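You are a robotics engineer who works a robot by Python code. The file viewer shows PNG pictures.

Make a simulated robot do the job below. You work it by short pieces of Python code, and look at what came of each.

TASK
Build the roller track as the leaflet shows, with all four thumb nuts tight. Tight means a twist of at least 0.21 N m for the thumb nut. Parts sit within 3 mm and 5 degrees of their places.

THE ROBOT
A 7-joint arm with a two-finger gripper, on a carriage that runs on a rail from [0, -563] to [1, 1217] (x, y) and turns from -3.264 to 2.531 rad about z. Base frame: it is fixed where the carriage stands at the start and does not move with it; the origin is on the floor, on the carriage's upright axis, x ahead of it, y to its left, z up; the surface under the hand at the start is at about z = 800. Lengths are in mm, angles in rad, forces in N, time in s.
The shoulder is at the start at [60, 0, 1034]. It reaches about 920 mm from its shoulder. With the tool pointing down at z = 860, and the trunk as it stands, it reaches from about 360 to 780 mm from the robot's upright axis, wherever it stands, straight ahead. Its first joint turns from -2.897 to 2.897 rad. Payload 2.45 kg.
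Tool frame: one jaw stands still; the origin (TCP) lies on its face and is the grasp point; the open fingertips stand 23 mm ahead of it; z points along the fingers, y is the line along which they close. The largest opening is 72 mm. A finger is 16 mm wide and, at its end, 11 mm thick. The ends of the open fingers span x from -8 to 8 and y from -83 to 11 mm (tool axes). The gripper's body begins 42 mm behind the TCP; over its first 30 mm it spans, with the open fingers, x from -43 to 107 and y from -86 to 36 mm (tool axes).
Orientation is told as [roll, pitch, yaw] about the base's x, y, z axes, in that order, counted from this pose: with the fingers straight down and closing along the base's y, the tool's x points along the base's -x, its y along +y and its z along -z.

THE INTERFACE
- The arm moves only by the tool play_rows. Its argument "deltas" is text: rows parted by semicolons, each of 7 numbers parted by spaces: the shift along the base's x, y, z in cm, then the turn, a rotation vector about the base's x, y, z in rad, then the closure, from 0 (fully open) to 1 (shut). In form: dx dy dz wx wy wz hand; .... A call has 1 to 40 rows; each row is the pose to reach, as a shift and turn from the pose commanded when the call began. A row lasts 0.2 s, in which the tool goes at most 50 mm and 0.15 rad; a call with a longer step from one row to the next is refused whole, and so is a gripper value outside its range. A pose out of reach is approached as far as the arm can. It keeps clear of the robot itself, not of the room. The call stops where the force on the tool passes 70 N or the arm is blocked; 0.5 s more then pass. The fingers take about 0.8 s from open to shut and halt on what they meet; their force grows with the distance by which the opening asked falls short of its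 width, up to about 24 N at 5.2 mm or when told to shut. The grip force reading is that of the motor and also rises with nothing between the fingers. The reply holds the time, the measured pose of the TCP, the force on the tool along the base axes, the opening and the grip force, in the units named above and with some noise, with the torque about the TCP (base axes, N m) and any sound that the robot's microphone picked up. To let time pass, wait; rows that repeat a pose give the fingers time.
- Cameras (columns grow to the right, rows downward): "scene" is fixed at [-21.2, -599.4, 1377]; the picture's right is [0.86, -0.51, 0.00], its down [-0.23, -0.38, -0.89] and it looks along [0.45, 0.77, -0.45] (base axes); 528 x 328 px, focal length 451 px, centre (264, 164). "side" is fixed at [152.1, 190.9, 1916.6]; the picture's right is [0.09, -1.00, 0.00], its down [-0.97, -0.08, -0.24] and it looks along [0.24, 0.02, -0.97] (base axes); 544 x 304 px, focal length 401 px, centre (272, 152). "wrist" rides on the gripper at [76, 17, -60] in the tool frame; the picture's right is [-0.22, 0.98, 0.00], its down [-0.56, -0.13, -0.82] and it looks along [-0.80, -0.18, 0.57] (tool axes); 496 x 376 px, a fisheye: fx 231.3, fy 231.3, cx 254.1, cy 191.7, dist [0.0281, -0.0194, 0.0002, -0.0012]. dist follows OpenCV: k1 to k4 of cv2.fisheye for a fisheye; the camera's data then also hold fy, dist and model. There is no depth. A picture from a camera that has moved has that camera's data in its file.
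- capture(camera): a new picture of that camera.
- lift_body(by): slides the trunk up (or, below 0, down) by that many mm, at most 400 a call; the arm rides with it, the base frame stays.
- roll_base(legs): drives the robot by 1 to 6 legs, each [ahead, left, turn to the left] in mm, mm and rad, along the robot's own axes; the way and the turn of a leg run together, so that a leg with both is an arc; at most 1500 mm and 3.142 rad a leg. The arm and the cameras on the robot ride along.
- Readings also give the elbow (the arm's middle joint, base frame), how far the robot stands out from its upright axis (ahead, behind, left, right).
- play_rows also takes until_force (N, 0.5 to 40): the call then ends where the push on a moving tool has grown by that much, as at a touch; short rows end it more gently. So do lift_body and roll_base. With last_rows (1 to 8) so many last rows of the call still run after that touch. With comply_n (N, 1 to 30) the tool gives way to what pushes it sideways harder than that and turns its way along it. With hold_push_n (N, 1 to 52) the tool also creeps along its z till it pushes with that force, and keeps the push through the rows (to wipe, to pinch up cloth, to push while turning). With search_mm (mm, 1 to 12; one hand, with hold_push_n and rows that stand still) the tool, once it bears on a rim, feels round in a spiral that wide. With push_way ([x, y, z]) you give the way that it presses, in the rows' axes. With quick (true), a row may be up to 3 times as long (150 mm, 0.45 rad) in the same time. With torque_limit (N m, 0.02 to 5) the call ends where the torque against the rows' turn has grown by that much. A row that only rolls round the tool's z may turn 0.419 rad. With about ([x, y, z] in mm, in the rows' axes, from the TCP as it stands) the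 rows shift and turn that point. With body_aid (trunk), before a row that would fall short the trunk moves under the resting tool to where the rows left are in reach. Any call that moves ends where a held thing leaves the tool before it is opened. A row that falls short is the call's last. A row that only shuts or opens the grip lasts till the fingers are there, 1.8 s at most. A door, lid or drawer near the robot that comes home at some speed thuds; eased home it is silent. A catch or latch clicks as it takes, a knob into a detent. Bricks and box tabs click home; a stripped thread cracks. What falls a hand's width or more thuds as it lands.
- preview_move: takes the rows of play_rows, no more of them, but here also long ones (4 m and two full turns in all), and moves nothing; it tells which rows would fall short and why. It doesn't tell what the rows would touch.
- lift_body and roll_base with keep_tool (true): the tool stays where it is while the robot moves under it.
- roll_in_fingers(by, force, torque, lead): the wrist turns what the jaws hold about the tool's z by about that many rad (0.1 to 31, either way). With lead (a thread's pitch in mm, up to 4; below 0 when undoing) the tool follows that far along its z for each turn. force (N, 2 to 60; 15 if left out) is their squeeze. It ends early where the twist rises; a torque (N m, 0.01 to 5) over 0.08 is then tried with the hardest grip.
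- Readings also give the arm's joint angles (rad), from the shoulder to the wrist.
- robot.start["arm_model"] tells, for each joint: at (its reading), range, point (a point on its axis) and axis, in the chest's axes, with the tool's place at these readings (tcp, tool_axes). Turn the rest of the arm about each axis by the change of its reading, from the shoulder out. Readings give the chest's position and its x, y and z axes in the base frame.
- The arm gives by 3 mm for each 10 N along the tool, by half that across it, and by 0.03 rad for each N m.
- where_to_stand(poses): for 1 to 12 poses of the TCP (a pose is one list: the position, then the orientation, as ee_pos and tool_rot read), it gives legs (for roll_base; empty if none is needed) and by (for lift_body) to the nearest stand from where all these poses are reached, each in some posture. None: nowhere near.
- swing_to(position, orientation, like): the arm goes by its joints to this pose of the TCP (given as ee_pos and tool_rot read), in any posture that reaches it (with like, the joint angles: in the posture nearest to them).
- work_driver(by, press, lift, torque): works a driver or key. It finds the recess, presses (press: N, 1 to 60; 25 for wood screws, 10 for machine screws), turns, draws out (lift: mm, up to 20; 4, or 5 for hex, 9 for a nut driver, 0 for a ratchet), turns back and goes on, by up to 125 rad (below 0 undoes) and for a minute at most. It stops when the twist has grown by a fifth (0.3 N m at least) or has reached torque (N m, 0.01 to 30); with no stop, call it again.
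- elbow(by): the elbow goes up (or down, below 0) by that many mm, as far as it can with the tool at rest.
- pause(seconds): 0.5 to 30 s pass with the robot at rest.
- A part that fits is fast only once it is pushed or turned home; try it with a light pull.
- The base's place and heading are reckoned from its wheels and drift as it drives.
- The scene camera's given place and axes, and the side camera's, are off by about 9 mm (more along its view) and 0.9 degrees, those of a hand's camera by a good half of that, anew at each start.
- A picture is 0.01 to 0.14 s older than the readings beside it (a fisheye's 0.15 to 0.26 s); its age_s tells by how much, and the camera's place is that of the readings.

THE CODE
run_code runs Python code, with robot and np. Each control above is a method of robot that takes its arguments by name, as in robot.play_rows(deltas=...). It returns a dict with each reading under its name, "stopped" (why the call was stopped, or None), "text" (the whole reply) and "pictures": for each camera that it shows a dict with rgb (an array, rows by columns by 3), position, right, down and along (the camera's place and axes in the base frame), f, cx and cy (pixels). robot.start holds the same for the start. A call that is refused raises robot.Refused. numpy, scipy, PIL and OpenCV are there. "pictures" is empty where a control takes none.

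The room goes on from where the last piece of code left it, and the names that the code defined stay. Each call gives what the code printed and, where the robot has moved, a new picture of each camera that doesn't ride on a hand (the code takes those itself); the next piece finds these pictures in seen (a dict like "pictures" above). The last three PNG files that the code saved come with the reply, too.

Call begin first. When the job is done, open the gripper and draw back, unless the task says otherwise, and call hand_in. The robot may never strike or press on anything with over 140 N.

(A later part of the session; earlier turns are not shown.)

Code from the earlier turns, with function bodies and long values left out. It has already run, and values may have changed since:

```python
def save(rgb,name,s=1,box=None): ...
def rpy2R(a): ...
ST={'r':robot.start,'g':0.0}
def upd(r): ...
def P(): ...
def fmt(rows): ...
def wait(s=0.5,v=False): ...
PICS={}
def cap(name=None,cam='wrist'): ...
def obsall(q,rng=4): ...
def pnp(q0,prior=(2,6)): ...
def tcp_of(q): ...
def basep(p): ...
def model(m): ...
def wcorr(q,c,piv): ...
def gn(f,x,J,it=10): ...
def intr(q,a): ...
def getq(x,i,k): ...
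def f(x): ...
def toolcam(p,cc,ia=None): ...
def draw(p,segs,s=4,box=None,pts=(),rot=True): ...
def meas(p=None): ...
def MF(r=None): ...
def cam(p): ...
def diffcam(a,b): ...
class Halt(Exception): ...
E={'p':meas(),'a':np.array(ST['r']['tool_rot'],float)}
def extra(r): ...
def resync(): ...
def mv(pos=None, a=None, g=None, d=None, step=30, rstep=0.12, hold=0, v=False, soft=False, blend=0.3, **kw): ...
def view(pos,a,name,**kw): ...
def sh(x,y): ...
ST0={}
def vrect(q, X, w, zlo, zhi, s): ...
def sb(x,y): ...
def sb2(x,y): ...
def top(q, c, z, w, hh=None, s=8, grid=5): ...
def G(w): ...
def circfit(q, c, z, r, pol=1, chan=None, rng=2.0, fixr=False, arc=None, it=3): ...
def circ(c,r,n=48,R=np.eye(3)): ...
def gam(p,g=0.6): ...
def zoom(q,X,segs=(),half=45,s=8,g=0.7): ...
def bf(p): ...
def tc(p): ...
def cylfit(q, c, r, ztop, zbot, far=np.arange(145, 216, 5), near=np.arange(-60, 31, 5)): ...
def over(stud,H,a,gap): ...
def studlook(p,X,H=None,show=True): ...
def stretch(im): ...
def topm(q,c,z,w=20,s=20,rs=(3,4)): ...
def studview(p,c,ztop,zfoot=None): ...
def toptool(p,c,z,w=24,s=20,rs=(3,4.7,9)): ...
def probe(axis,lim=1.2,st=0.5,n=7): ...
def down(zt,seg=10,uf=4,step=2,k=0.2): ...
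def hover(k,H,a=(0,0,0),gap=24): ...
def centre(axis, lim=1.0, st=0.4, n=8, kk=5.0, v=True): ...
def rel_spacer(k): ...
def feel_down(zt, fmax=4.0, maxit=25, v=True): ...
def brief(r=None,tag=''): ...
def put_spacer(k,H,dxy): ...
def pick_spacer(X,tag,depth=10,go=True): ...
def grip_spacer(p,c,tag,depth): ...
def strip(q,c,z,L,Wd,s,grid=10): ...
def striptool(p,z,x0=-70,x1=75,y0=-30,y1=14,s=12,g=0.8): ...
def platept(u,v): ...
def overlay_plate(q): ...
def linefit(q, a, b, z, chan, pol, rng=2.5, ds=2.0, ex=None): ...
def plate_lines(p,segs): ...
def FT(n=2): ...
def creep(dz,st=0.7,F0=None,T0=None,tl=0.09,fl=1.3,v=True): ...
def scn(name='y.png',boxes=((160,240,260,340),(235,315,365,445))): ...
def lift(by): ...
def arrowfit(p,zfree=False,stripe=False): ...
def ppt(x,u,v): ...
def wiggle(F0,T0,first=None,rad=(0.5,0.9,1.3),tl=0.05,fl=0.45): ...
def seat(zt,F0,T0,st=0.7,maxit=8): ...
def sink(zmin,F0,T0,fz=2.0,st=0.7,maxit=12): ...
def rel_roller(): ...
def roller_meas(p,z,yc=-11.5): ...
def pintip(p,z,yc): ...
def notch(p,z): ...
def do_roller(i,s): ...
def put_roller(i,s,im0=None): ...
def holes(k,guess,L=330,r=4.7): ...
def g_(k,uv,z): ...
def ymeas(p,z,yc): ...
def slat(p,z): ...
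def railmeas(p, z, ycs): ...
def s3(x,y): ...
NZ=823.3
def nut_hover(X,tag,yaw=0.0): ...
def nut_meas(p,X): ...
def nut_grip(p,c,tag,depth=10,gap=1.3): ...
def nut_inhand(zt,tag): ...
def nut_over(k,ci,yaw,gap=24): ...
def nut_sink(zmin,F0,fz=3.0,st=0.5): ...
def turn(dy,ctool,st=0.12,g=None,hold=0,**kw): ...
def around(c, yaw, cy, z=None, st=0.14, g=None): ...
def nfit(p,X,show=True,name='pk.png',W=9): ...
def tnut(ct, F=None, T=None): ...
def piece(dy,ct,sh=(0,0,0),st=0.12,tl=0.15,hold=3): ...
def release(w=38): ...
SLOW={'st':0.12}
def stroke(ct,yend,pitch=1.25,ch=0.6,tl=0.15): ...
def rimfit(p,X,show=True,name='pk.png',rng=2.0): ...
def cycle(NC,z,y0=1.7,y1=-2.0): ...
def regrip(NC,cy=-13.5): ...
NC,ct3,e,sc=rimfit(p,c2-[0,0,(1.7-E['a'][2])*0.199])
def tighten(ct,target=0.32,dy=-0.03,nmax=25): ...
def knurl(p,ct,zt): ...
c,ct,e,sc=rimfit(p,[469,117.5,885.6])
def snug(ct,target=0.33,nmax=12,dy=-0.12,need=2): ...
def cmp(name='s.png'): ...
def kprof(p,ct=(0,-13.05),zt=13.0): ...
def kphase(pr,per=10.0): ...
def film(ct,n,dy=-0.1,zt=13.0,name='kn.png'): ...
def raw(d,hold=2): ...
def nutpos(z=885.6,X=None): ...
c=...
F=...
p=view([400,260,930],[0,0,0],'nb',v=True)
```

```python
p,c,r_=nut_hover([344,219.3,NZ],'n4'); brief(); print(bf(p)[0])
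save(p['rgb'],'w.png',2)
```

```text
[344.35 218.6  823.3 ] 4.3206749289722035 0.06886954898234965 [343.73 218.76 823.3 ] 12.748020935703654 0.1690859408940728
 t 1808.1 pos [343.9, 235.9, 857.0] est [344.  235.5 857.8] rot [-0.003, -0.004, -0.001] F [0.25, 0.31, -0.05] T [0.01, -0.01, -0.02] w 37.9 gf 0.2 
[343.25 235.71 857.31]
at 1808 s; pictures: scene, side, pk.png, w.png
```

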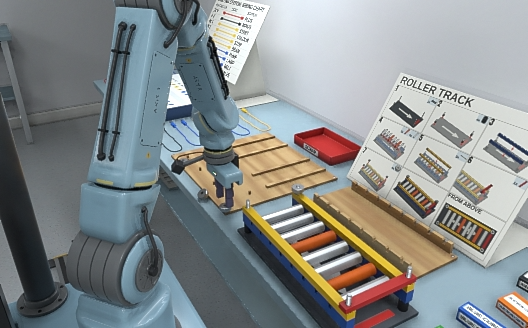

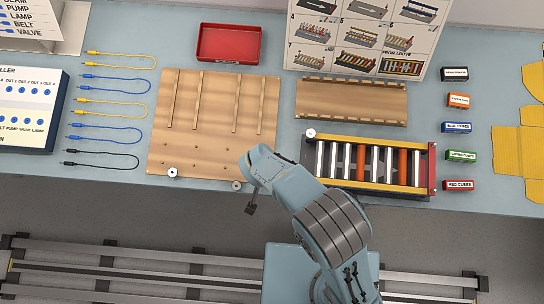

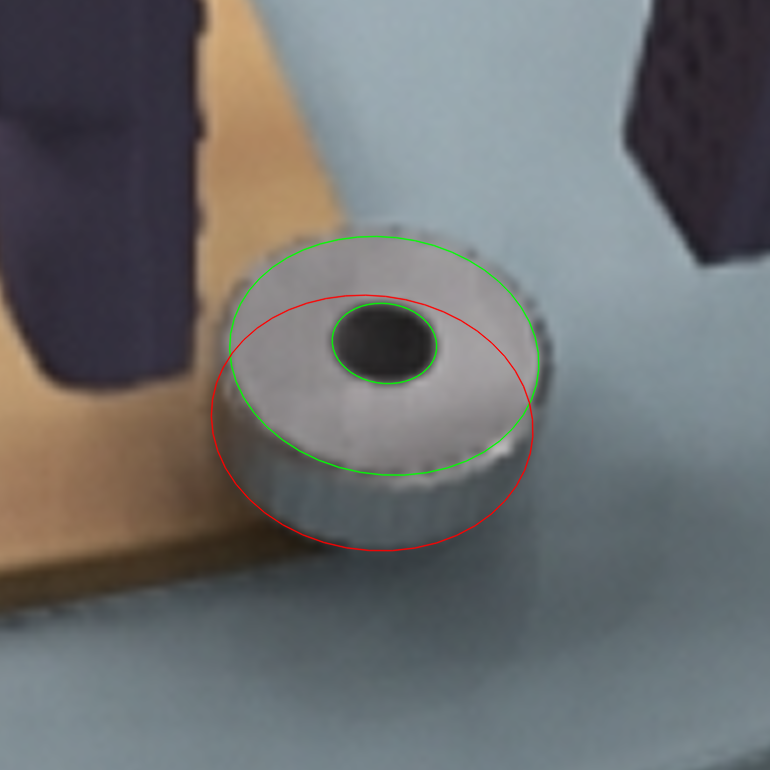

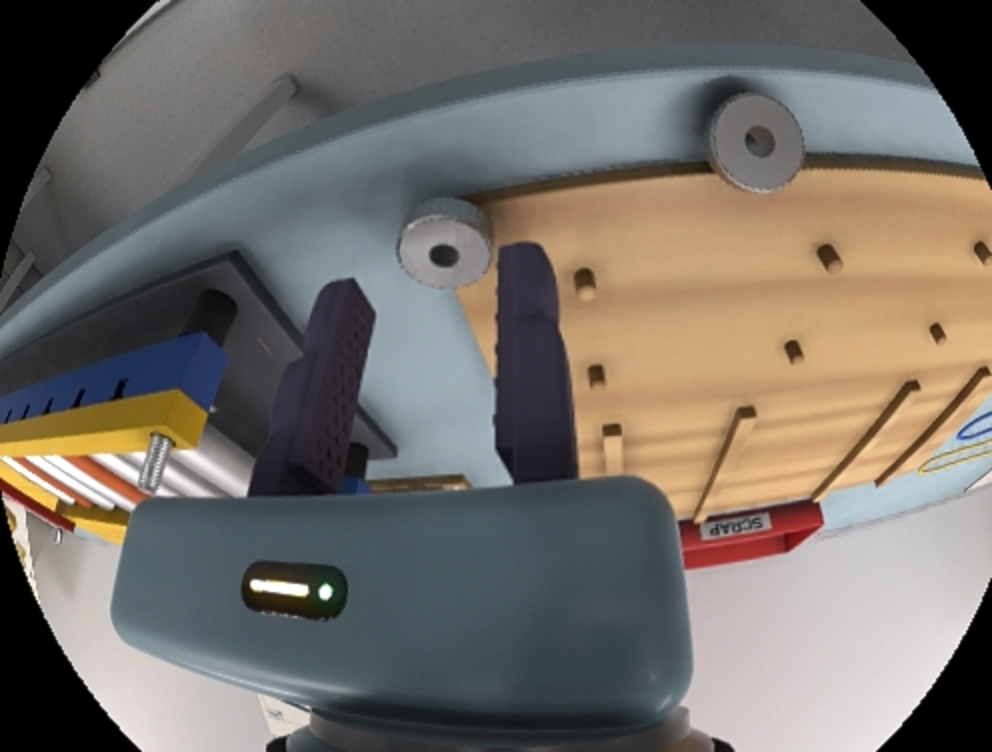

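```python
PICS['n4a_']=p
ci=nut_grip(p,c,'n4',depth=10,gap=1.7); print(ci)
```

```text
t 1811.9 pos [345.0, 234.8, 837.8] est [345.  234.1 836.8] rot [0.002, 0.002, -0.002] F [-0.06, -0.05, -0.02] T [-0.01, 0.05, -0.01] w 26.6 gf 23.7 
 t 1814.8 pos [345.1, 236.0, 885.3] est [345.  234.7 885. ] rot [0.002, 0.002, -0.002] F [0.01, -0.49, -0.46] T [0.02, 0.03, -0.02] w 26.6 gf 24.2 
in hand [ -0.23 -12.65  13.68] 4.284543781257927 0.06643170676533039 [  1.06 -12.92  13.68] 12.230878273733643 0.6418117711195821
[ -0.23 -12.65  13.68]
at 1815 s; pictures: scene, side, pk.png
```

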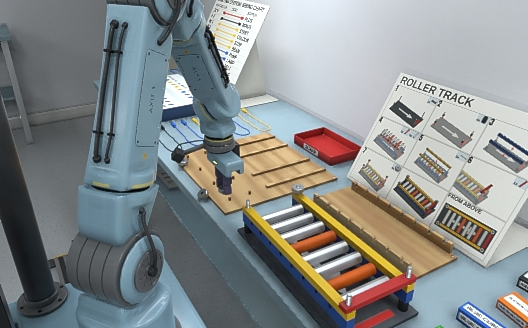

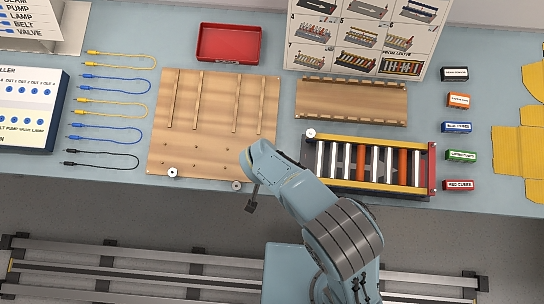

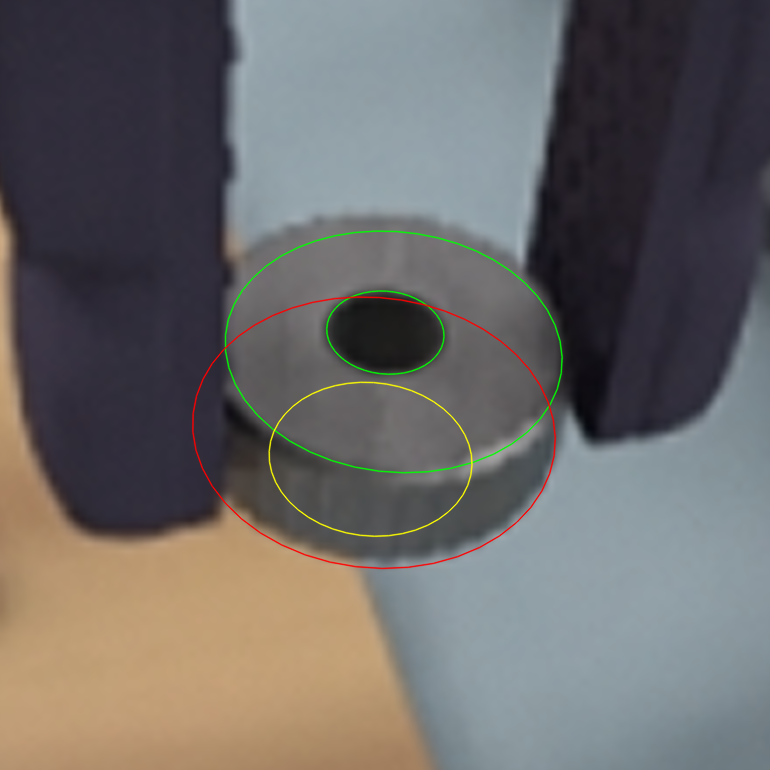

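```python
print(ST0)
hb=nut_over('NR',ci,1.3)
p=PICS['nov']; save(zoom(cam(p),hb-[0,0,10],[],70,6,0.8),'pk.png')
```

```text
{'NL': array([350.  , 120.5 , 888.87]), 'FL': array([474.6 , 118.6 , 888.88]), 'NR': array([ 345. , -209.6,  899.5]), 'FR': array([ 469.3, -211.6,  899. ])}
 t 1821.0 pos [333.4, -206.1, 952.0] est [ 332.9 -206.3  951.4] rot [0.001, 0.0, 1.302] F [0.0, 0.0, -1.5] T [0.02, 0.03, 0.02] w 26.6 gf 23.8 
[0.136, 0.131, -0.553, 2.232, -0.152, 0.932, -2.3]
held [ 345.24 -209.01  923.64]
at 1821 s; pictures: scene, side, hv.png, pk.png
```

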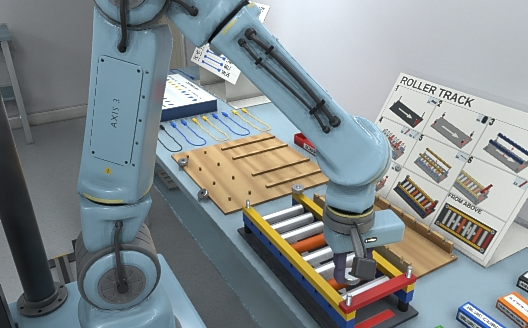

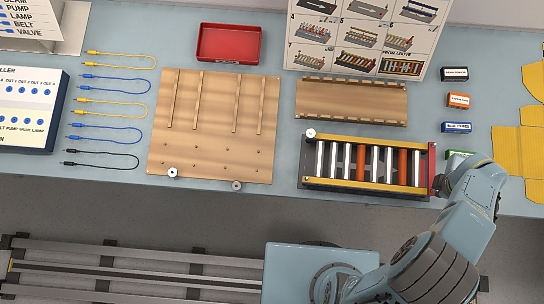

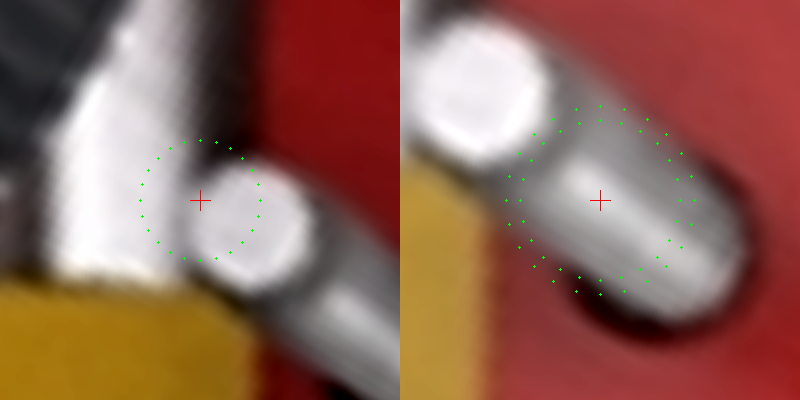

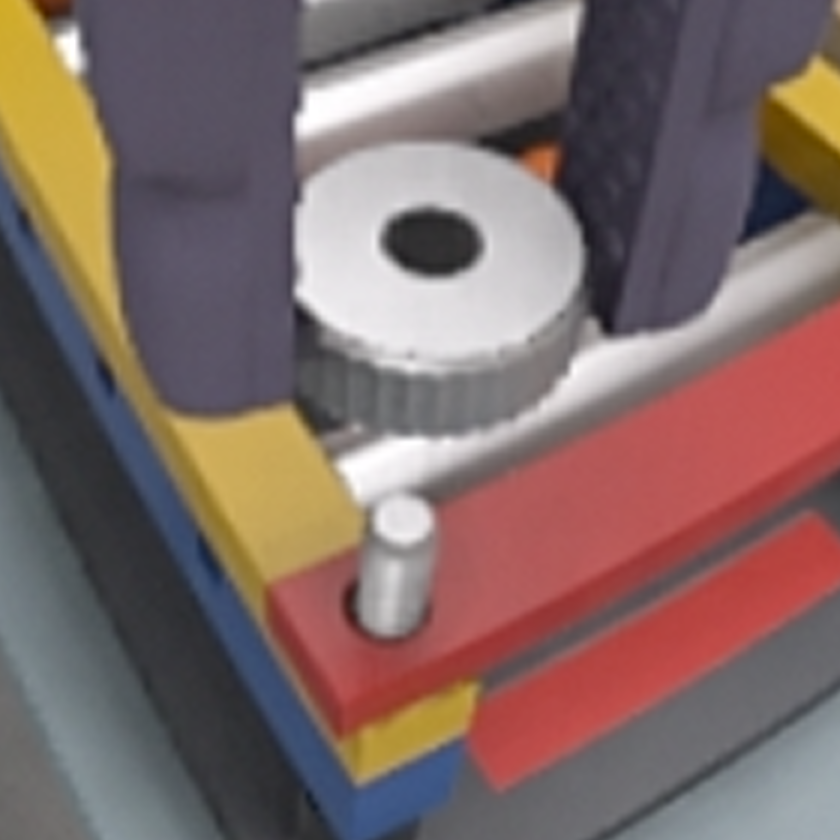

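```python
def look(k,ci,name='hv.png'):
    wait(0.5); p=cap('nov'); t,R=bf(p); hb=t+R@(ci+[0,0,14]); q=cam(p); print('held',hb)
    save(np.hstack([topm(q,hb,ST0[k][2],rs=(3,)),topm(q,hb,ST0[k][2]-16.3,rs=(4,4.7))]),name); return hb
mv(d=[-1.2,-2.4,-4],step=3,hold=2,blend=0); hb=look('NR',ci); F0,T0=FT(3); print(F0,T0)
```

```text
held [ 343.8  -211.47  919.94]
[ 0.09 -0.06 -0.35] [ 0.01  0.02 -0.02]
at 1824 s; pictures: scene, side, hv.png
```

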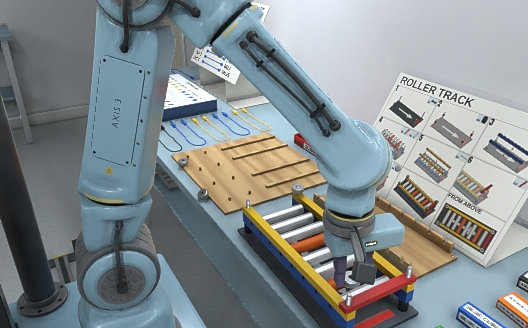

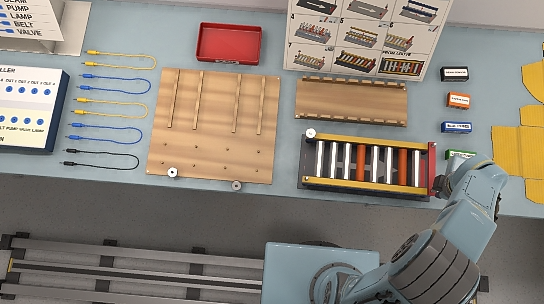

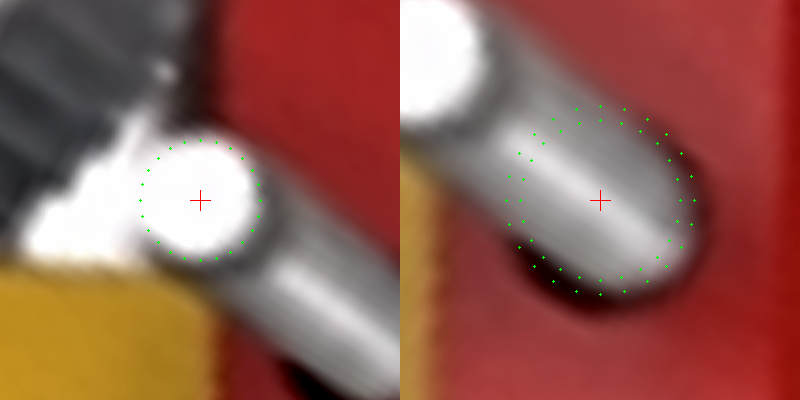

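```python
mv(d=[0,0,-17],step=4,hold=2,blend=0,v=True)
ok=nut_sink(909,F0); print(ok); brief()
p=cap('nr1'); save(zoom(tc(p),ci+[0,0,5],[],55,7,1.0),'pk.png')
```

```text
t 1825.8 pos [330.7, -207.6, 931.2] est [ 331.7 -208.7  930.4] rot [0.001, 0.0, 1.302] F [0.09, 0.25, -0.77] T [0.04, 0.03, 0.01] w 26.6 gf 24.2 
   z 922.9 [ 331.7 -208.7] [0.39 1.75 0.15]
   z 914.9 [ 331.8 -208.4] [-0.24 -0.04  1.92]
   z 914.4 [ 331.8 -208.4] [-0.17 -0.13  3.79]
True
 t 1863.2 pos [330.2, -208.1, 914.4] est [ 331.8 -208.4  914.4] rot [0.001, 0.0, 1.302] F [-0.08, -0.19, 3.44] T [0.0, -0.05, 0.02] w 26.6 gf 23.6
at 1863 s; pictures: scene, side, pk.png
```

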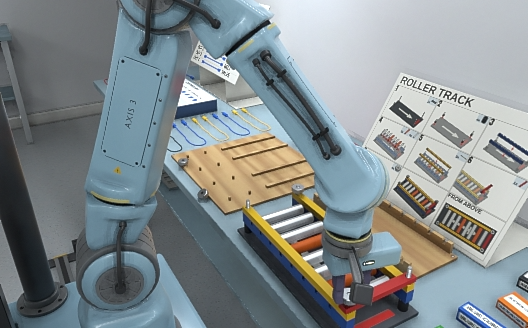

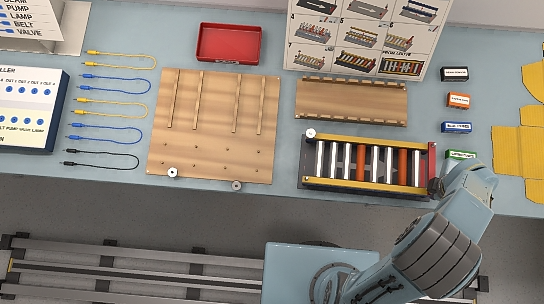

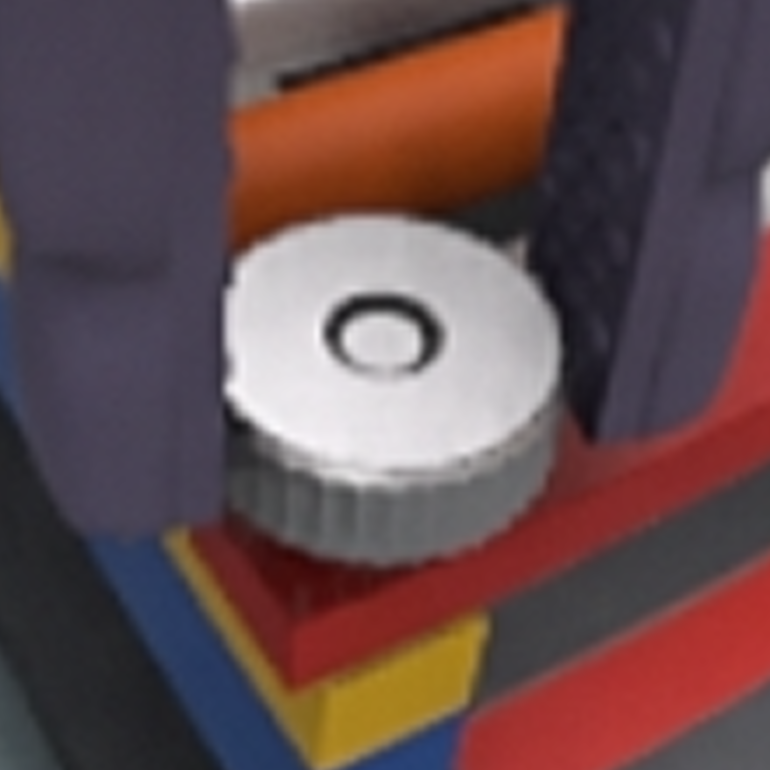

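```python
def stroke(ct,yend,pitch=1.25,ch=0.6,tl=0.15,fz0=0.0):
    while E['a'][2]>yend+0.02:
        dy=max(-ch,yend-E['a'][2]); F=MF()-[0,0,fz0]
        sh=np.array([np.clip(F[0]*0.15,-.6,.6),np.clip(F[1]*0.15,-.6,.6),np.clip(F[2]*0.2,-.5,.5)+dy*pitch/2/np.pi])
        r=piece(dy,ct,sh,tl=tl,st=SLOW['st']); tw=tnut(ct)
        print('  yaw %.2f'%r['tool_rot'][2],'z %.1f'%P()[2],MF(),'twist %.3f'%tw,'w',r['gripper_width'],'j7',r['joint angles'][6])
        if r['stopped'] or tw>0.12: return True
        if np.linalg.norm(MF())>12 or np.linalg.norm(P()-E['p'])>5: raise Halt('stroke')
    return False
SLOW['st']=0.1
ct=np.array([0.0,-12.9,13.7])
done=stroke(ct,-2.4,fz0=2.5)
wait(0.5); p=cap(); t,R=bf(p); X=t+R@ct; print(X,nfit(p,X,W=4),rimfit(p,X))
```

```text
yaw 0.70 z 915.4 [-1.41  3.06  3.58] twist -0.022 w 26.6 j7 -1.785
  yaw 0.10 z 915.6 [ 0.34  2.09 -0.42] twist -0.007 w 26.6 j7 -1.257
  yaw -0.50 z 915.9 [-1.7   2.69  0.42] twist 0.016 w 26.6 j7 -0.757
  yaw -1.10 z 915.1 [1.09 3.5  2.52] twist 0.044 w 26.6 j7 -0.34
  yaw -1.70 z 914.9 [4.95 1.59 2.43] twist 0.059 w 26.6 j7 0.047
  yaw -2.30 z 914.1 [ 2.81 -0.11  2.62] twist 0.033 w 26.6 j7 0.419
  yaw -2.40 z 914.7 [ 2.24 -2.16  3.3 ] twist 0.062 w 26.6 j7 0.485
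[ 345.24 -211.    900.53] (array([ 345.72, -211.31,  900.53]), array([  0.15, -12.34,  13.7 ]), 0.05, -1.02) (array([ 345.71, -211.4 ,  900.53]), array([  0.08, -12.29,  13.7 ]), 0.22, 12.81)
at 1876 s; pictures: scene, side, pk.png
```

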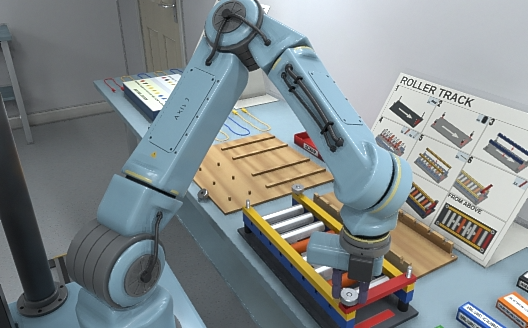

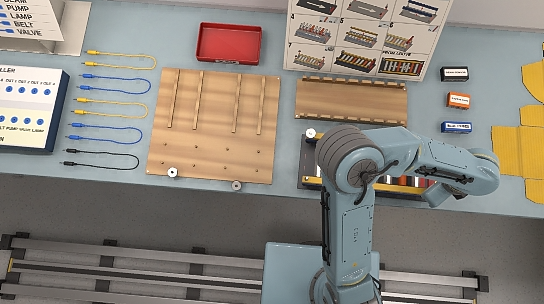

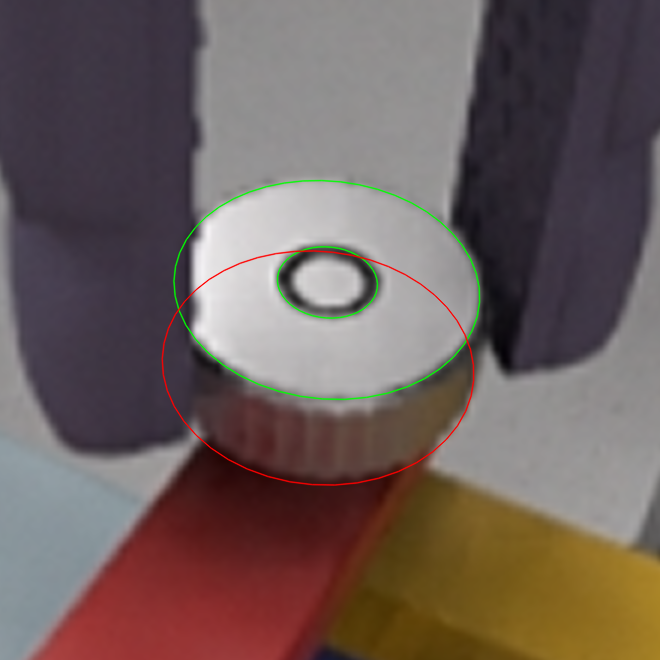

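```python
def safefit(p,NC):
    c,ct,e,sc=rimfit(p,NC)
    if not (e<0.5 and 12.3<sc<13.9 and np.linalg.norm(c-NC)<3.0): raise Halt('fit %s %s %s %s'%(c,NC,e,sc))
    return c,ct,e,sc
def regrip(NC,cy=-13.4):
    wait(0.5); p=cap(); c,ct,e,sc=safefit(p,NC); print('nut',c,ct,e,sc)
    R=rpy2R(E['a']); mv(d=R@np.array([ct[0]*0.7,ct[1]-cy,0]),hold=3,blend=0,step=3)
    mv(g=1,hold=5,blend=0); wait(0.5); p=cap(); c,ct,e,sc=rimfit(p,c); print('gripped',c,ct,e,sc,MF(),ST['r']['gripper_width'])
    assert 25.5<ST['r']['gripper_width']<28
    ct[1]=-13.0; ct[0]=np.clip(ct[0],-2,2)*0.7
    return c,ct
def cycle(NC,y0=1.7,y1=-2.0,dep=12.8):
    release(); wait(0.5); p=cap(); c,ct,e,sc=safefit(p,NC); print('free',c,ct,e,sc,MF())
    E['p']=0.5*(E['p']+meas(p))
    around(0.5*(c+NC),y0,-18.5,z=NC[2]+dep); c2,ct=regrip(0.5*(c+NC))
    done=stroke(ct,y1); N2=(c+c2+2*NC)/4-[0,0,(y0-E['a'][2])*0.19]
    wait(0.5); p=cap(); c3,ct3,e,sc=rimfit(p,N2); print(done,c3,ct3,e,sc)
    return done,N2,ct
NC=np.array([344.6,-211.4,900.2])
for k in range(3):
    done,NC,ct=cycle(NC,1.2,-2.5); print('=====',NC)
    if done: break
```

```text
free [ 344.84 -210.97  900.2 ] [ -0.29 -16.2   12.73] 0.29 12.74 [ 0.2  -0.09 -0.12]
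 t 1884.8 pos [328.6, -204.2, 913.4] est [ 327.5 -204.5  913. ] rot [0.0, 0.001, 1.201] F [-0.04, -0.19, 0.0] T [0.03, -0.02, -0.01] w 38.4 gf 0.1 
nut [ 344.28 -210.38  900.2 ] [  0.69 -17.34  12.88] 0.12 12.95
gripped [ 344.95 -210.25  900.2 ] [ -0.72 -13.03  13.91] 0.13 13.04 [ 2.4  -1.27  0.02] 26.4
  yaw 0.60 z 913.0 [ 1.13 -0.73 -0.09] twist 0.024 w 26.4 j7 -1.688
  yaw 0.01 z 912.4 [ 1.98  0.07 -0.26] twist 0.054 w 26.4 j7 -1.168
  yaw -0.60 z 913.2 [ 2.03 -2.04 -3.74] twist 0.014 w 26.4 j7 -0.696
  yaw -1.20 z 913.5 [0.07 1.91 0.22] twist 0.012 w 26.4 j7 -0.264
  yaw -1.80 z 912.8 [ 0.23 -1.01  0.12] twist -0.002 w 26.4 j7 0.117
  yaw -2.40 z 912.9 [-0.39  0.09  0.16] twist -0.003 w 26.4 j7 0.482
  yaw -2.50 z 912.7 [-1.34 -0.24  0.49] twist 0.014 w 26.4 j7 0.552
False [ 346.26 -210.4   899.5 ] [  0.87 -11.98  12.8 ] 0.31 12.76
===== [ 344.75 -211.    899.5 ]
free [ 344.47 -212.23  899.5 ] [  0.05 -17.23  13.46] 0.23 12.79 [ 0.06 -0.03  0.19]
 t 1911.5 pos [328.4, -203.9, 912.3] est [ 327.4 -204.9  912.3] rot [0.0, 0.0, 1.204] F [0.14, -0.11, -0.12] T [0.01, -0.01, -0.01] w 38.4 gf 0.0 
nut [ 343.49 -210.25  899.5 ] [  1.04 -16.72  13.08] 0.16 12.9
gripped [ 343.58 -210.36  899.5 ] [ -0.68 -12.74  12.16] 0.16 12.92 [ 3.53 -1.22  0.05] 26.4
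  yaw 0.60 z 911.1 [ 0.47 -0.87  0.09] twist 0.002 w 26.4 j7 -1.682
  yaw 0.00 z 911.8 [-1.75 -0.35  0.06] twist -0.037 w 26.4 j7 -1.166
  yaw -0.60 z 912.4 [ 0.85 -0.2  -0.07] twist -0.031 w 26.4 j7 -0.696
  yaw -1.20 z 911.1 [1.37 2.44 0.2 ] twist 0.042 w 26.4 j7 -0.267
  yaw -1.80 z 911.7 [ 4.07 -0.42  0.08] twist 0.005 w 26.4 j7 0.115
  yaw -2.40 z 911.9 [4.34 0.69 0.05] twist -0.013 w 26.4 j7 0.485
  yaw -2.50 z 911.8 [-0.22  0.58 -0.01] twist -0.017 w 26.4 j7 0.55
False [ 345.44 -211.6   898.79] [  0.03 -11.93  12.3 ] 0.3 12.74
===== [ 344.39 -211.15  898.79]
free [ 344.59 -211.07  898.79] [ -0.85 -15.8   12.96] 0.22 12.82 [0.14 0.37 0.22]
 t 1937.6 pos [328.0, -205.1, 909.7] est [ 327.2 -204.4  911.6] rot [0.0, 0.0, 1.202] F [0.05, 0.17, 0.07] T [0.01, 0.01, 0.03] w 38.3 gf 0.1 
nut [ 344.25 -211.52  898.79] [  0.98 -17.27  11.41] 0.13 12.91
gripped [ 344.14 -209.9   898.79] [ -0.17 -12.75  12.03] 0.14 12.99 [ 2.89 -0.93  0.2 ] 26.2
  yaw 0.60 z 911.6 [ 1.04 -0.53  0.22] twist -0.017 w 26.2 j7 -1.702
  yaw -0.00 z 911.0 [ 0.15  1.52 -0.08] twist -0.062 w 26.2 j7 -1.157
  yaw -0.60 z 910.5 [ 0.18 -0.39 -0.05] twist -0.015 w 26.2 j7 -0.693
  yaw -1.20 z 911.7 [-0.13  1.98  0.21] twist -0.045 w 26.2 j7 -0.279
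  yaw -1.80 z 910.9 [ 1.68  0.11 -0.29] twist -0.034 w 26.2 j7 0.096
  yaw -2.40 z 910.6 [-0.2   1.92 -0.16] twist -0.065 w 26.2 j7 0.483
  yaw -2.50 z 910.6 [ 2.07 -0.26 -0.24] twist -0.001 w 26.2 j7 0.531
False [ 346.32 -211.3   898.09] [  0.98 -11.78  11.68] 0.26 12.7
===== [ 344.38 -210.82  898.09]
at 1955 s; pictures: scene, side, pk.png
```

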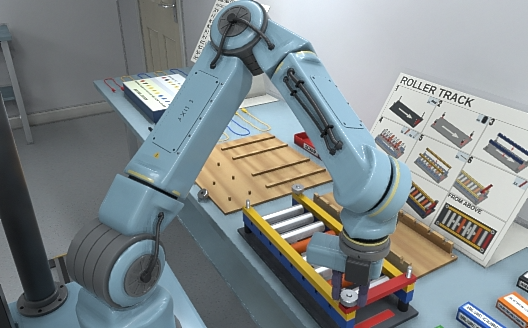

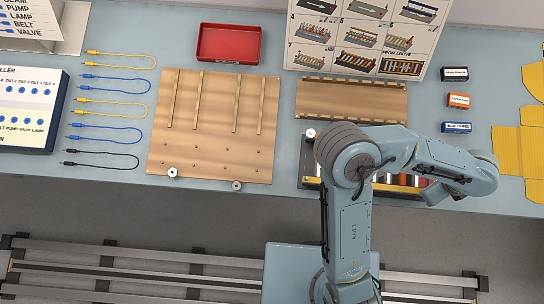

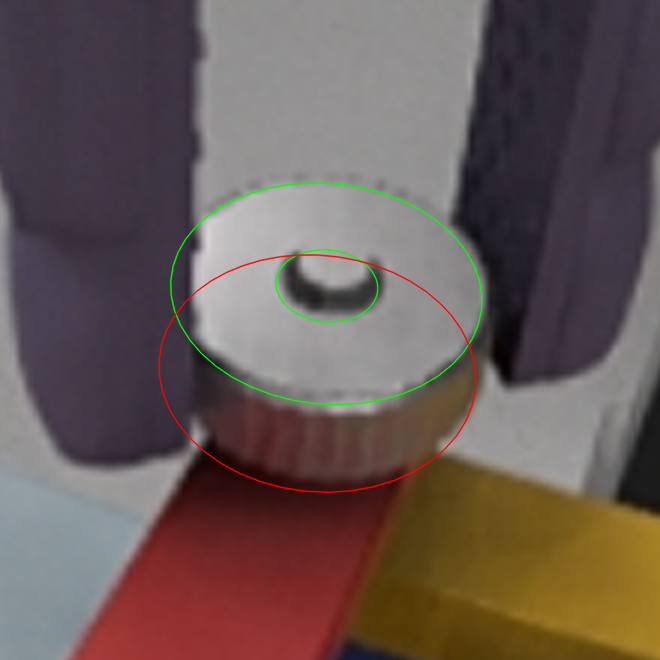

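```python
for k in range(5):
    done,NC,ct=cycle(NC,1.2,-2.5); print('=====',NC)
    if done: break
```

```text
free [ 346.27 -211.24  898.09] [  1.89 -16.93  11.92] 0.44 12.64 [-0.14 -0.03  0.07]
 t 1963.8 pos [329.0, -204.6, 911.1] est [ 328.1 -204.3  910.9] rot [0.002, 0.0, 1.198] F [0.4, 0.37, 0.16] T [-0.04, 0.03, 0.01] w 38.0 gf 0.1 
nut [ 343.24 -211.49  898.09] [  1.79 -16.9   12.53] 0.22 12.91
gripped [ 344.02 -210.52  898.09] [  0.75 -12.6   12.72] 0.16 12.89 [ 1.52 -0.58  0.31] 26.2
  yaw 0.60 z 911.6 [ 0.86  0.48 -0.39] twist -0.043 w 26.2 j7 -1.689
  yaw 0.00 z 911.2 [3.41 1.12 0.19] twist 0.046 w 26.2 j7 -1.18
  yaw -0.60 z 911.3 [1.29 3.25 0.1 ] twist 0.052 w 26.2 j7 -0.709
  yaw -1.20 z 910.5 [2.33 1.48 0.12] twist 0.048 w 26.2 j7 -0.298
  yaw -1.80 z 911.0 [ 1.42 -0.37  2.88] twist 0.030 w 26.2 j7 0.101
  yaw -2.40 z 910.9 [ 0.11 -4.55  0.33] twist 0.033 w 26.2 j7 0.48
  yaw -2.50 z 910.2 [ 2.02 -1.61  0.02] twist -0.000 w 26.2 j7 0.538
False [ 345.43 -211.42  897.39] [  1.43 -11.75  12.81] 0.43 13.23
===== [ 344.76 -210.85  897.39]
free [ 345.54 -211.76  897.39] [  1.46 -17.08  13.81] 0.29 12.74 [-0.41  0.22  0.01]
 t 1989.6 pos [328.6, -204.8, 910.1] est [ 327.9 -204.6  910.2] rot [0.004, 0.0, 1.201] F [0.61, -0.01, -0.06] T [0.03, -0.01, -0.01] w 38.6 gf 0.1 
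nut [ 343.9  -210.93  897.39] [  0.84 -16.54  12.21] 0.15 12.99
gripped [ 344.28 -210.18  897.39] [ -0.43 -13.14  13.16] 0.18 13.1 [ 3.69 -1.07 -0.05] 26.5
  yaw 0.60 z 910.1 [ 3.37 -1.54  0.16] twist -0.014 w 26.5 j7 -1.693
  yaw 0.00 z 909.1 [ 4.27 -2.27 -0.22] twist 0.015 w 26.5 j7 -1.183
  yaw -0.60 z 910.0 [ 2.6  -2.74 -0.18] twist 0.022 w 26.5 j7 -0.719
  yaw -1.20 z 908.6 [-1.99 -1.02  0.27] twist -0.012 w 26.5 j7 -0.29
  yaw -1.80 z 909.2 [-1.51 -2.58  0.17] twist 0.043 w 26.5 j7 0.084
  yaw -2.40 z 907.9 [-4.43  1.18 -0.16] twist -0.011 w 26.5 j7 0.466
  yaw -2.50 z 908.6 [-0.88  1.4   0.24] twist -0.058 w 26.5 j7 0.529
False [ 346.67 -211.67  896.69] [  1.82 -11.84  11.79] 0.33 12.65
===== [ 344.83 -210.91  896.69]
free [ 344.9  -210.92  896.69] [  1.05 -16.89  12.24] 0.31 12.7 [ 0.1  -0.34  0.12]
 t 2015.1 pos [329.1, -205.7, 908.5] est [ 327.6 -204.2  909.5] rot [0.0, -0.005, 1.196] F [-0.01, 0.27, -0.27] T [0.03, -0.01, 0.0] w 38.5 gf 0.1 
nut [ 343.76 -211.    896.69] [  0.79 -17.09  12.3 ] 0.11 12.94
gripped [ 343.45 -211.14  896.69] [  0.87 -12.2   11.74] 0.25 12.81 [ 2.69 -0.8  -0.08] 26.5
  yaw 0.60 z 908.3 [ 0.   -0.2  -0.05] twist -0.009 w 26.5 j7 -1.691
  yaw -0.00 z 909.0 [-0.23  2.49 -0.1 ] twist 0.015 w 26.5 j7 -1.176
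  yaw -0.60 z 909.2 [0.31 3.15 0.16] twist 0.031 w 26.5 j7 -0.717
  yaw -1.20 z 907.3 [-0.2   1.94 -0.06] twist 0.005 w 26.5 j7 -0.302
  yaw -1.80 z 909.8 [1.22 0.51 0.24] twist 0.041 w 26.5 j7 0.075
  yaw -2.40 z 908.1 [ 2.35 -1.87  0.07] twist 0.028 w 26.5 j7 0.457
  yaw -2.50 z 908.9 [ 4.4 -2.1  0.1] twist 0.022 w 26.5 j7 0.525
False [ 345.3  -211.8   895.98] [  0.8  -12.08  12.91] 0.25 12.79
===== [ 344.51 -210.97  895.98]
free [ 346.2  -210.88  895.98] [  1.48 -15.34  11.95] 0.32 12.66 [-0.05  0.21  0.2 ]
 t 2045.0 pos [329.5, -204.3, 909.2] est [ 328.1 -204.2  908.8] rot [-0.002, 0.0, 1.199] F [0.13, -0.18, 0.24] T [-0.04, 0.02, 0.02] w 38.4 gf 0.0 
nut [ 343.74 -211.09  895.98] [  1.69 -16.06  12.65] 0.28 12.78
gripped [ 344.41 -209.83  895.98] [ -1.06 -12.78  13.95] 0.17 13.01 [ 3.61 -1.53  0.03] 26.6
   STOP stopped in row 3: the torque grew by the amount asked; the commanded pose is now the measured one ['stopped in row 3: the torque grew by the amount asked; the commanded pose is now the measured one']
  yaw 1.12 z 909.7 [ 0.2  0.6 -0.4] twist -0.038 w 26.6 j7 -2.187
True [ 345.22 -210.31  895.97] [ -0.85 -12.94  13.99] 0.18 12.87
===== [ 344.91 -210.66  895.97]
at 2050 s; pictures: scene, side, pk.png
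```

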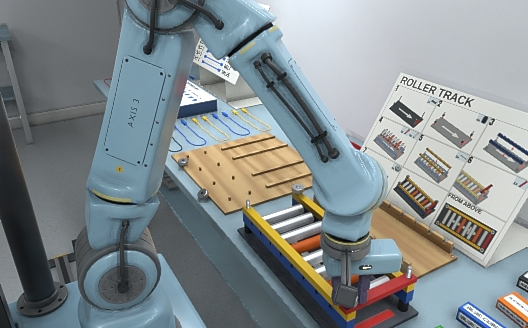

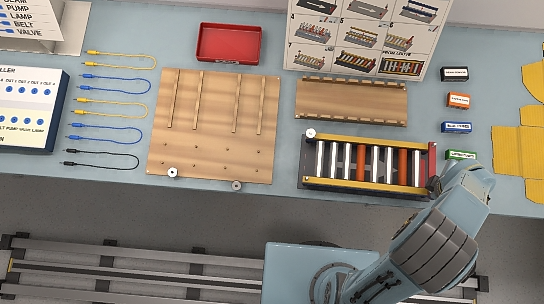

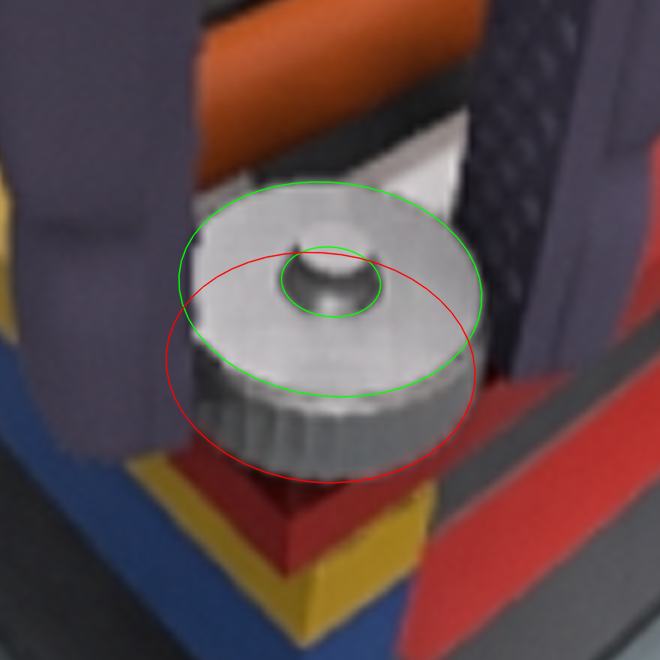

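```python
E['a']=np.array([0,0,E['a'][2]])
o=film(ct,20,zt=13.8)
p=cap(); print(rimfit(p,NC),MF())
```

```text
yaw 1.02 twist 0.15 then 0.07  hand 5.4 deg, nut 5.3 deg (contrast 1.3) [-0.4 -1.2  0.1] 26.6 []
  yaw 0.93 twist 0.11 then 0.07  hand 5.7 deg, nut 5.6 deg (contrast 1.5) [ 0.6  0.9 -0.2] 26.6 []
  yaw 0.82 twist 0.21 then 0.06  hand 5.8 deg, nut 5.9 deg (contrast 1.6) [ 1.2  1.5 -0.2] 26.6 []
  yaw 0.73 twist 0.17 then 0.11  hand 5.6 deg, nut 5.4 deg (contrast 1.8) [ 0.7 -0.7 -0. ] 26.6 []
  yaw 0.62 twist 0.17 then 0.15  hand 5.8 deg, nut 5.6 deg (contrast 1.8) [ 0.5 -1.   0.6] 26.6 []
  yaw 0.53 twist 0.22 then 0.08  hand 5.7 deg, nut 5.4 deg (contrast 2.0) [ 1.  -1.3 -0.1] 26.6 []
  yaw 0.42 twist 0.17 then 0.11  hand 5.8 deg, nut 5.6 deg (contrast 2.0) [-0.2  0.   0.5] 26.6 []
  yaw 0.33 twist 0.18 then 0.08  hand 5.5 deg, nut 5.2 deg (contrast 2.1) [ 1.2  0.4 -0.2] 26.6 []
  yaw 0.23 twist 0.22 then 0.13  hand 5.7 deg, nut 5.7 deg (contrast 2.2) [-0.2  1.8 -0.2] 26.6 []
  yaw 0.12 twist 0.24 then 0.11  hand 6.1 deg, nut 5.4 deg (contrast 2.0) [-1.3 -0.5 -0.3] 26.6 []
  yaw 0.02 twist 0.27 then 0.12  hand 5.6 deg, nut 5.5 deg (contrast 2.0) [0.2 2.3 0.3] 26.6 []
  yaw -0.07 twist 0.29 then 0.14  hand 5.4 deg, nut 4.8 deg (contrast 2.1) [ 0.9 -0.4  0.7] 26.6 []
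  yaw -0.17 twist 0.26 then 0.12  hand 6.0 deg, nut 5.9 deg (contrast 1.8) [0.8 1.7 0.5] 26.6 []
  yaw -0.28 twist 0.31 then 0.17  hand 5.7 deg, nut 5.7 deg (contrast 1.8) [-0.1  1.6  0.3] 26.6 []
  yaw -0.38 twist 0.24 then 0.15  hand 5.8 deg, nut 5.2 deg (contrast 1.7) [ 0.4  1.2 -0.2] 26.6 []
  yaw -0.47 twist 0.16 then 0.11  hand 5.7 deg, nut 0.7 deg (contrast 1.4) [0.3 0.2 0.4] 26.9 []
  yaw -0.58 twist 0.16 then 0.09  hand 5.8 deg, nut -0.1 deg (contrast 0.8) [ 1.1 -1.   0.3] 26.9 []
  yaw -0.68 twist 0.13 then 0.05  hand 5.7 deg, nut 0.7 deg (contrast 0.6) [-0.7 -0.2  0.6] 26.9 []
  yaw -0.78 twist -0.01 then -0.01  hand 6.0 deg, nut 7.8 deg (contrast 0.3) [1.  0.7 0.8] 26.9 []
  yaw -0.88 twist 0.14 then 0.08  hand 5.6 deg, nut 0.3 deg (contrast 0.1) [-0.8 -0.7  0.3] 26.5 []
(array([ 344.1 , -211.26,  895.97]), array([ -0.48, -12.66,  13.91]), 0.14, 12.89) [-0.79 -0.69  0.28]
at 2074 s; pictures: scene, side, kn.png, pk.png
```

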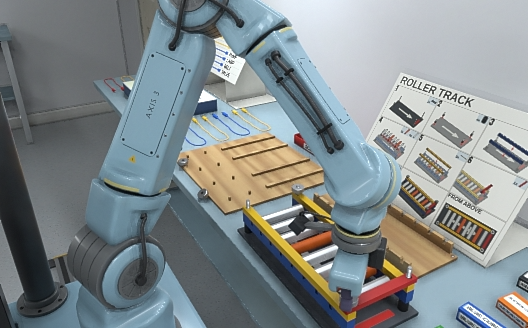

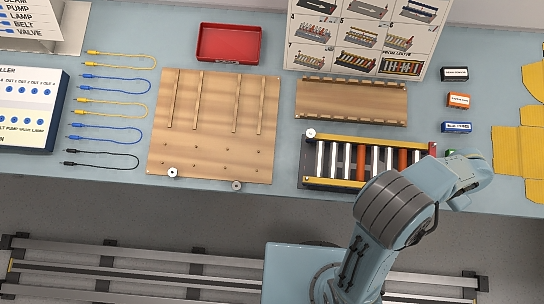

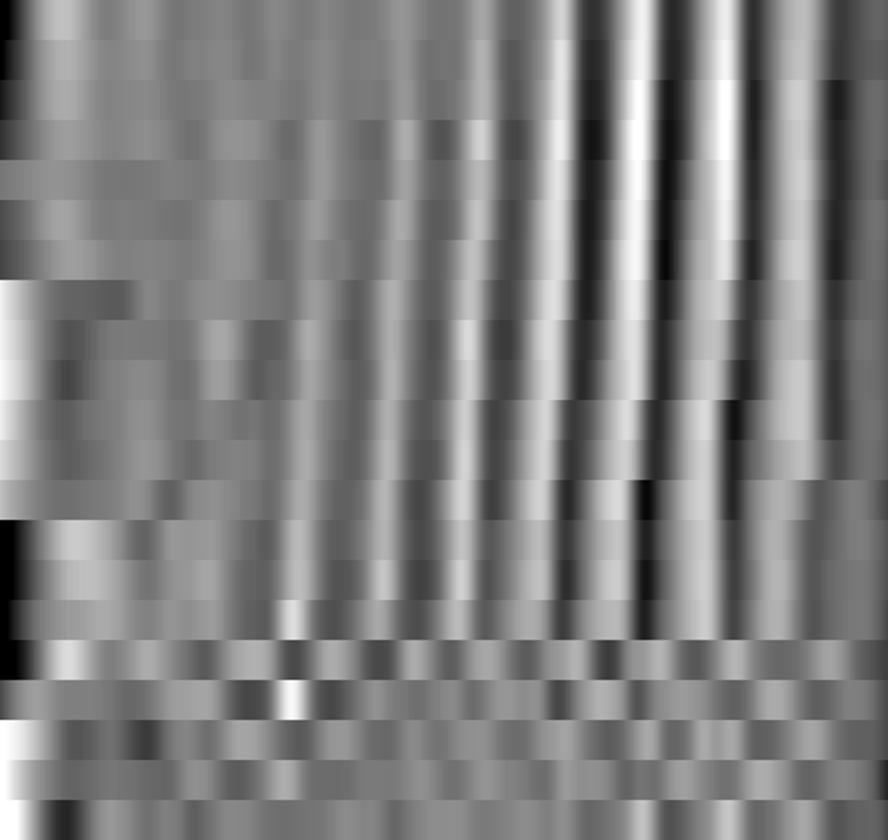

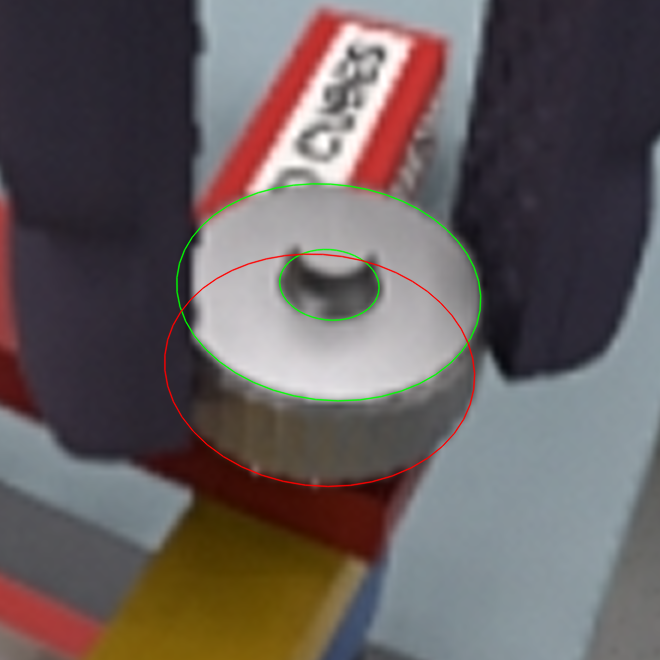

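```python
o=film(ct,11,zt=13.8)
release(); wait(0.5,True); p=cap(); print(rimfit(p,NC))
mv(d=[0,0,20],step=5); mv(pos=[None,None,970]); cmp()
```

```text
yaw -0.97 twist 0.29 then 0.17  hand 5.6 deg, nut 0.3 deg (contrast 0.2) [-0.2 -0.8  0.3] 26.5 []
  yaw -1.08 twist 0.19 then 0.15  hand 5.8 deg, nut 0.5 deg (contrast 0.3) [-2.1  0.6  0.5] 27.0 []
  yaw -1.18 twist 0.11 then 0.04  hand 5.7 deg, nut 7.7 deg (contrast 0.1) [-0.4 -2.   0.3] 27.2 []
  yaw -1.28 twist 0.07 then 0.06  hand 5.7 deg, nut -0.7 deg (contrast 0.1) [-0.2 -0.3  0.6] 26.6 []
  yaw -1.38 twist -0.00 then 0.05  hand 5.8 deg, nut -0.1 deg (contrast 0.0) [-0.5 -2.   0.5] 26.2 []
  yaw -1.48 twist 0.18 then 0.10  hand 5.7 deg, nut 5.5 deg (contrast 0.0) [-0.2 -0.9  0.1] 26.2 []
  yaw -1.58 twist 0.25 then 0.18  hand 5.7 deg, nut 1.0 deg (contrast 0.4) [2.1 1.6 0.5] 26.9 []
  yaw -1.68 twist 0.17 then 0.15  hand 5.7 deg, nut -0.8 deg (contrast 0.5) [ 3.2 -1.2  0.7] 26.9 []
  yaw -1.78 twist 0.13 then 0.11  hand 5.7 deg, nut 1.9 deg (contrast 0.5) [2.4 0.6 0.7] 27.2 []
  yaw -1.88 twist 0.07 then 0.04  hand 6.0 deg, nut -0.5 deg (contrast 1.1) [-2.6  1.6  0.5] 26.8 []
  yaw -1.98 twist 0.13 then 0.10  hand 5.4 deg, nut 1.7 deg (contrast 1.1) [-0.4 -0.2  0.5] 26.4 []
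 t 2090.8 pos [362.1, -215.0, 909.1] est [ 362.2 -216.5  910.7] rot [-0.005, -0.002, -1.982] F [0.0, 0.19, 0.06] T [0.01, -0.01, 0.01] w 38.2 gf 0.1 
(array([ 345.65, -209.24,  895.97]), array([ -0.59, -16.58,  12.83]), 0.16, 12.86)
at 2093 s; pictures: scene, side, kn.png, pk.png, s.png
```

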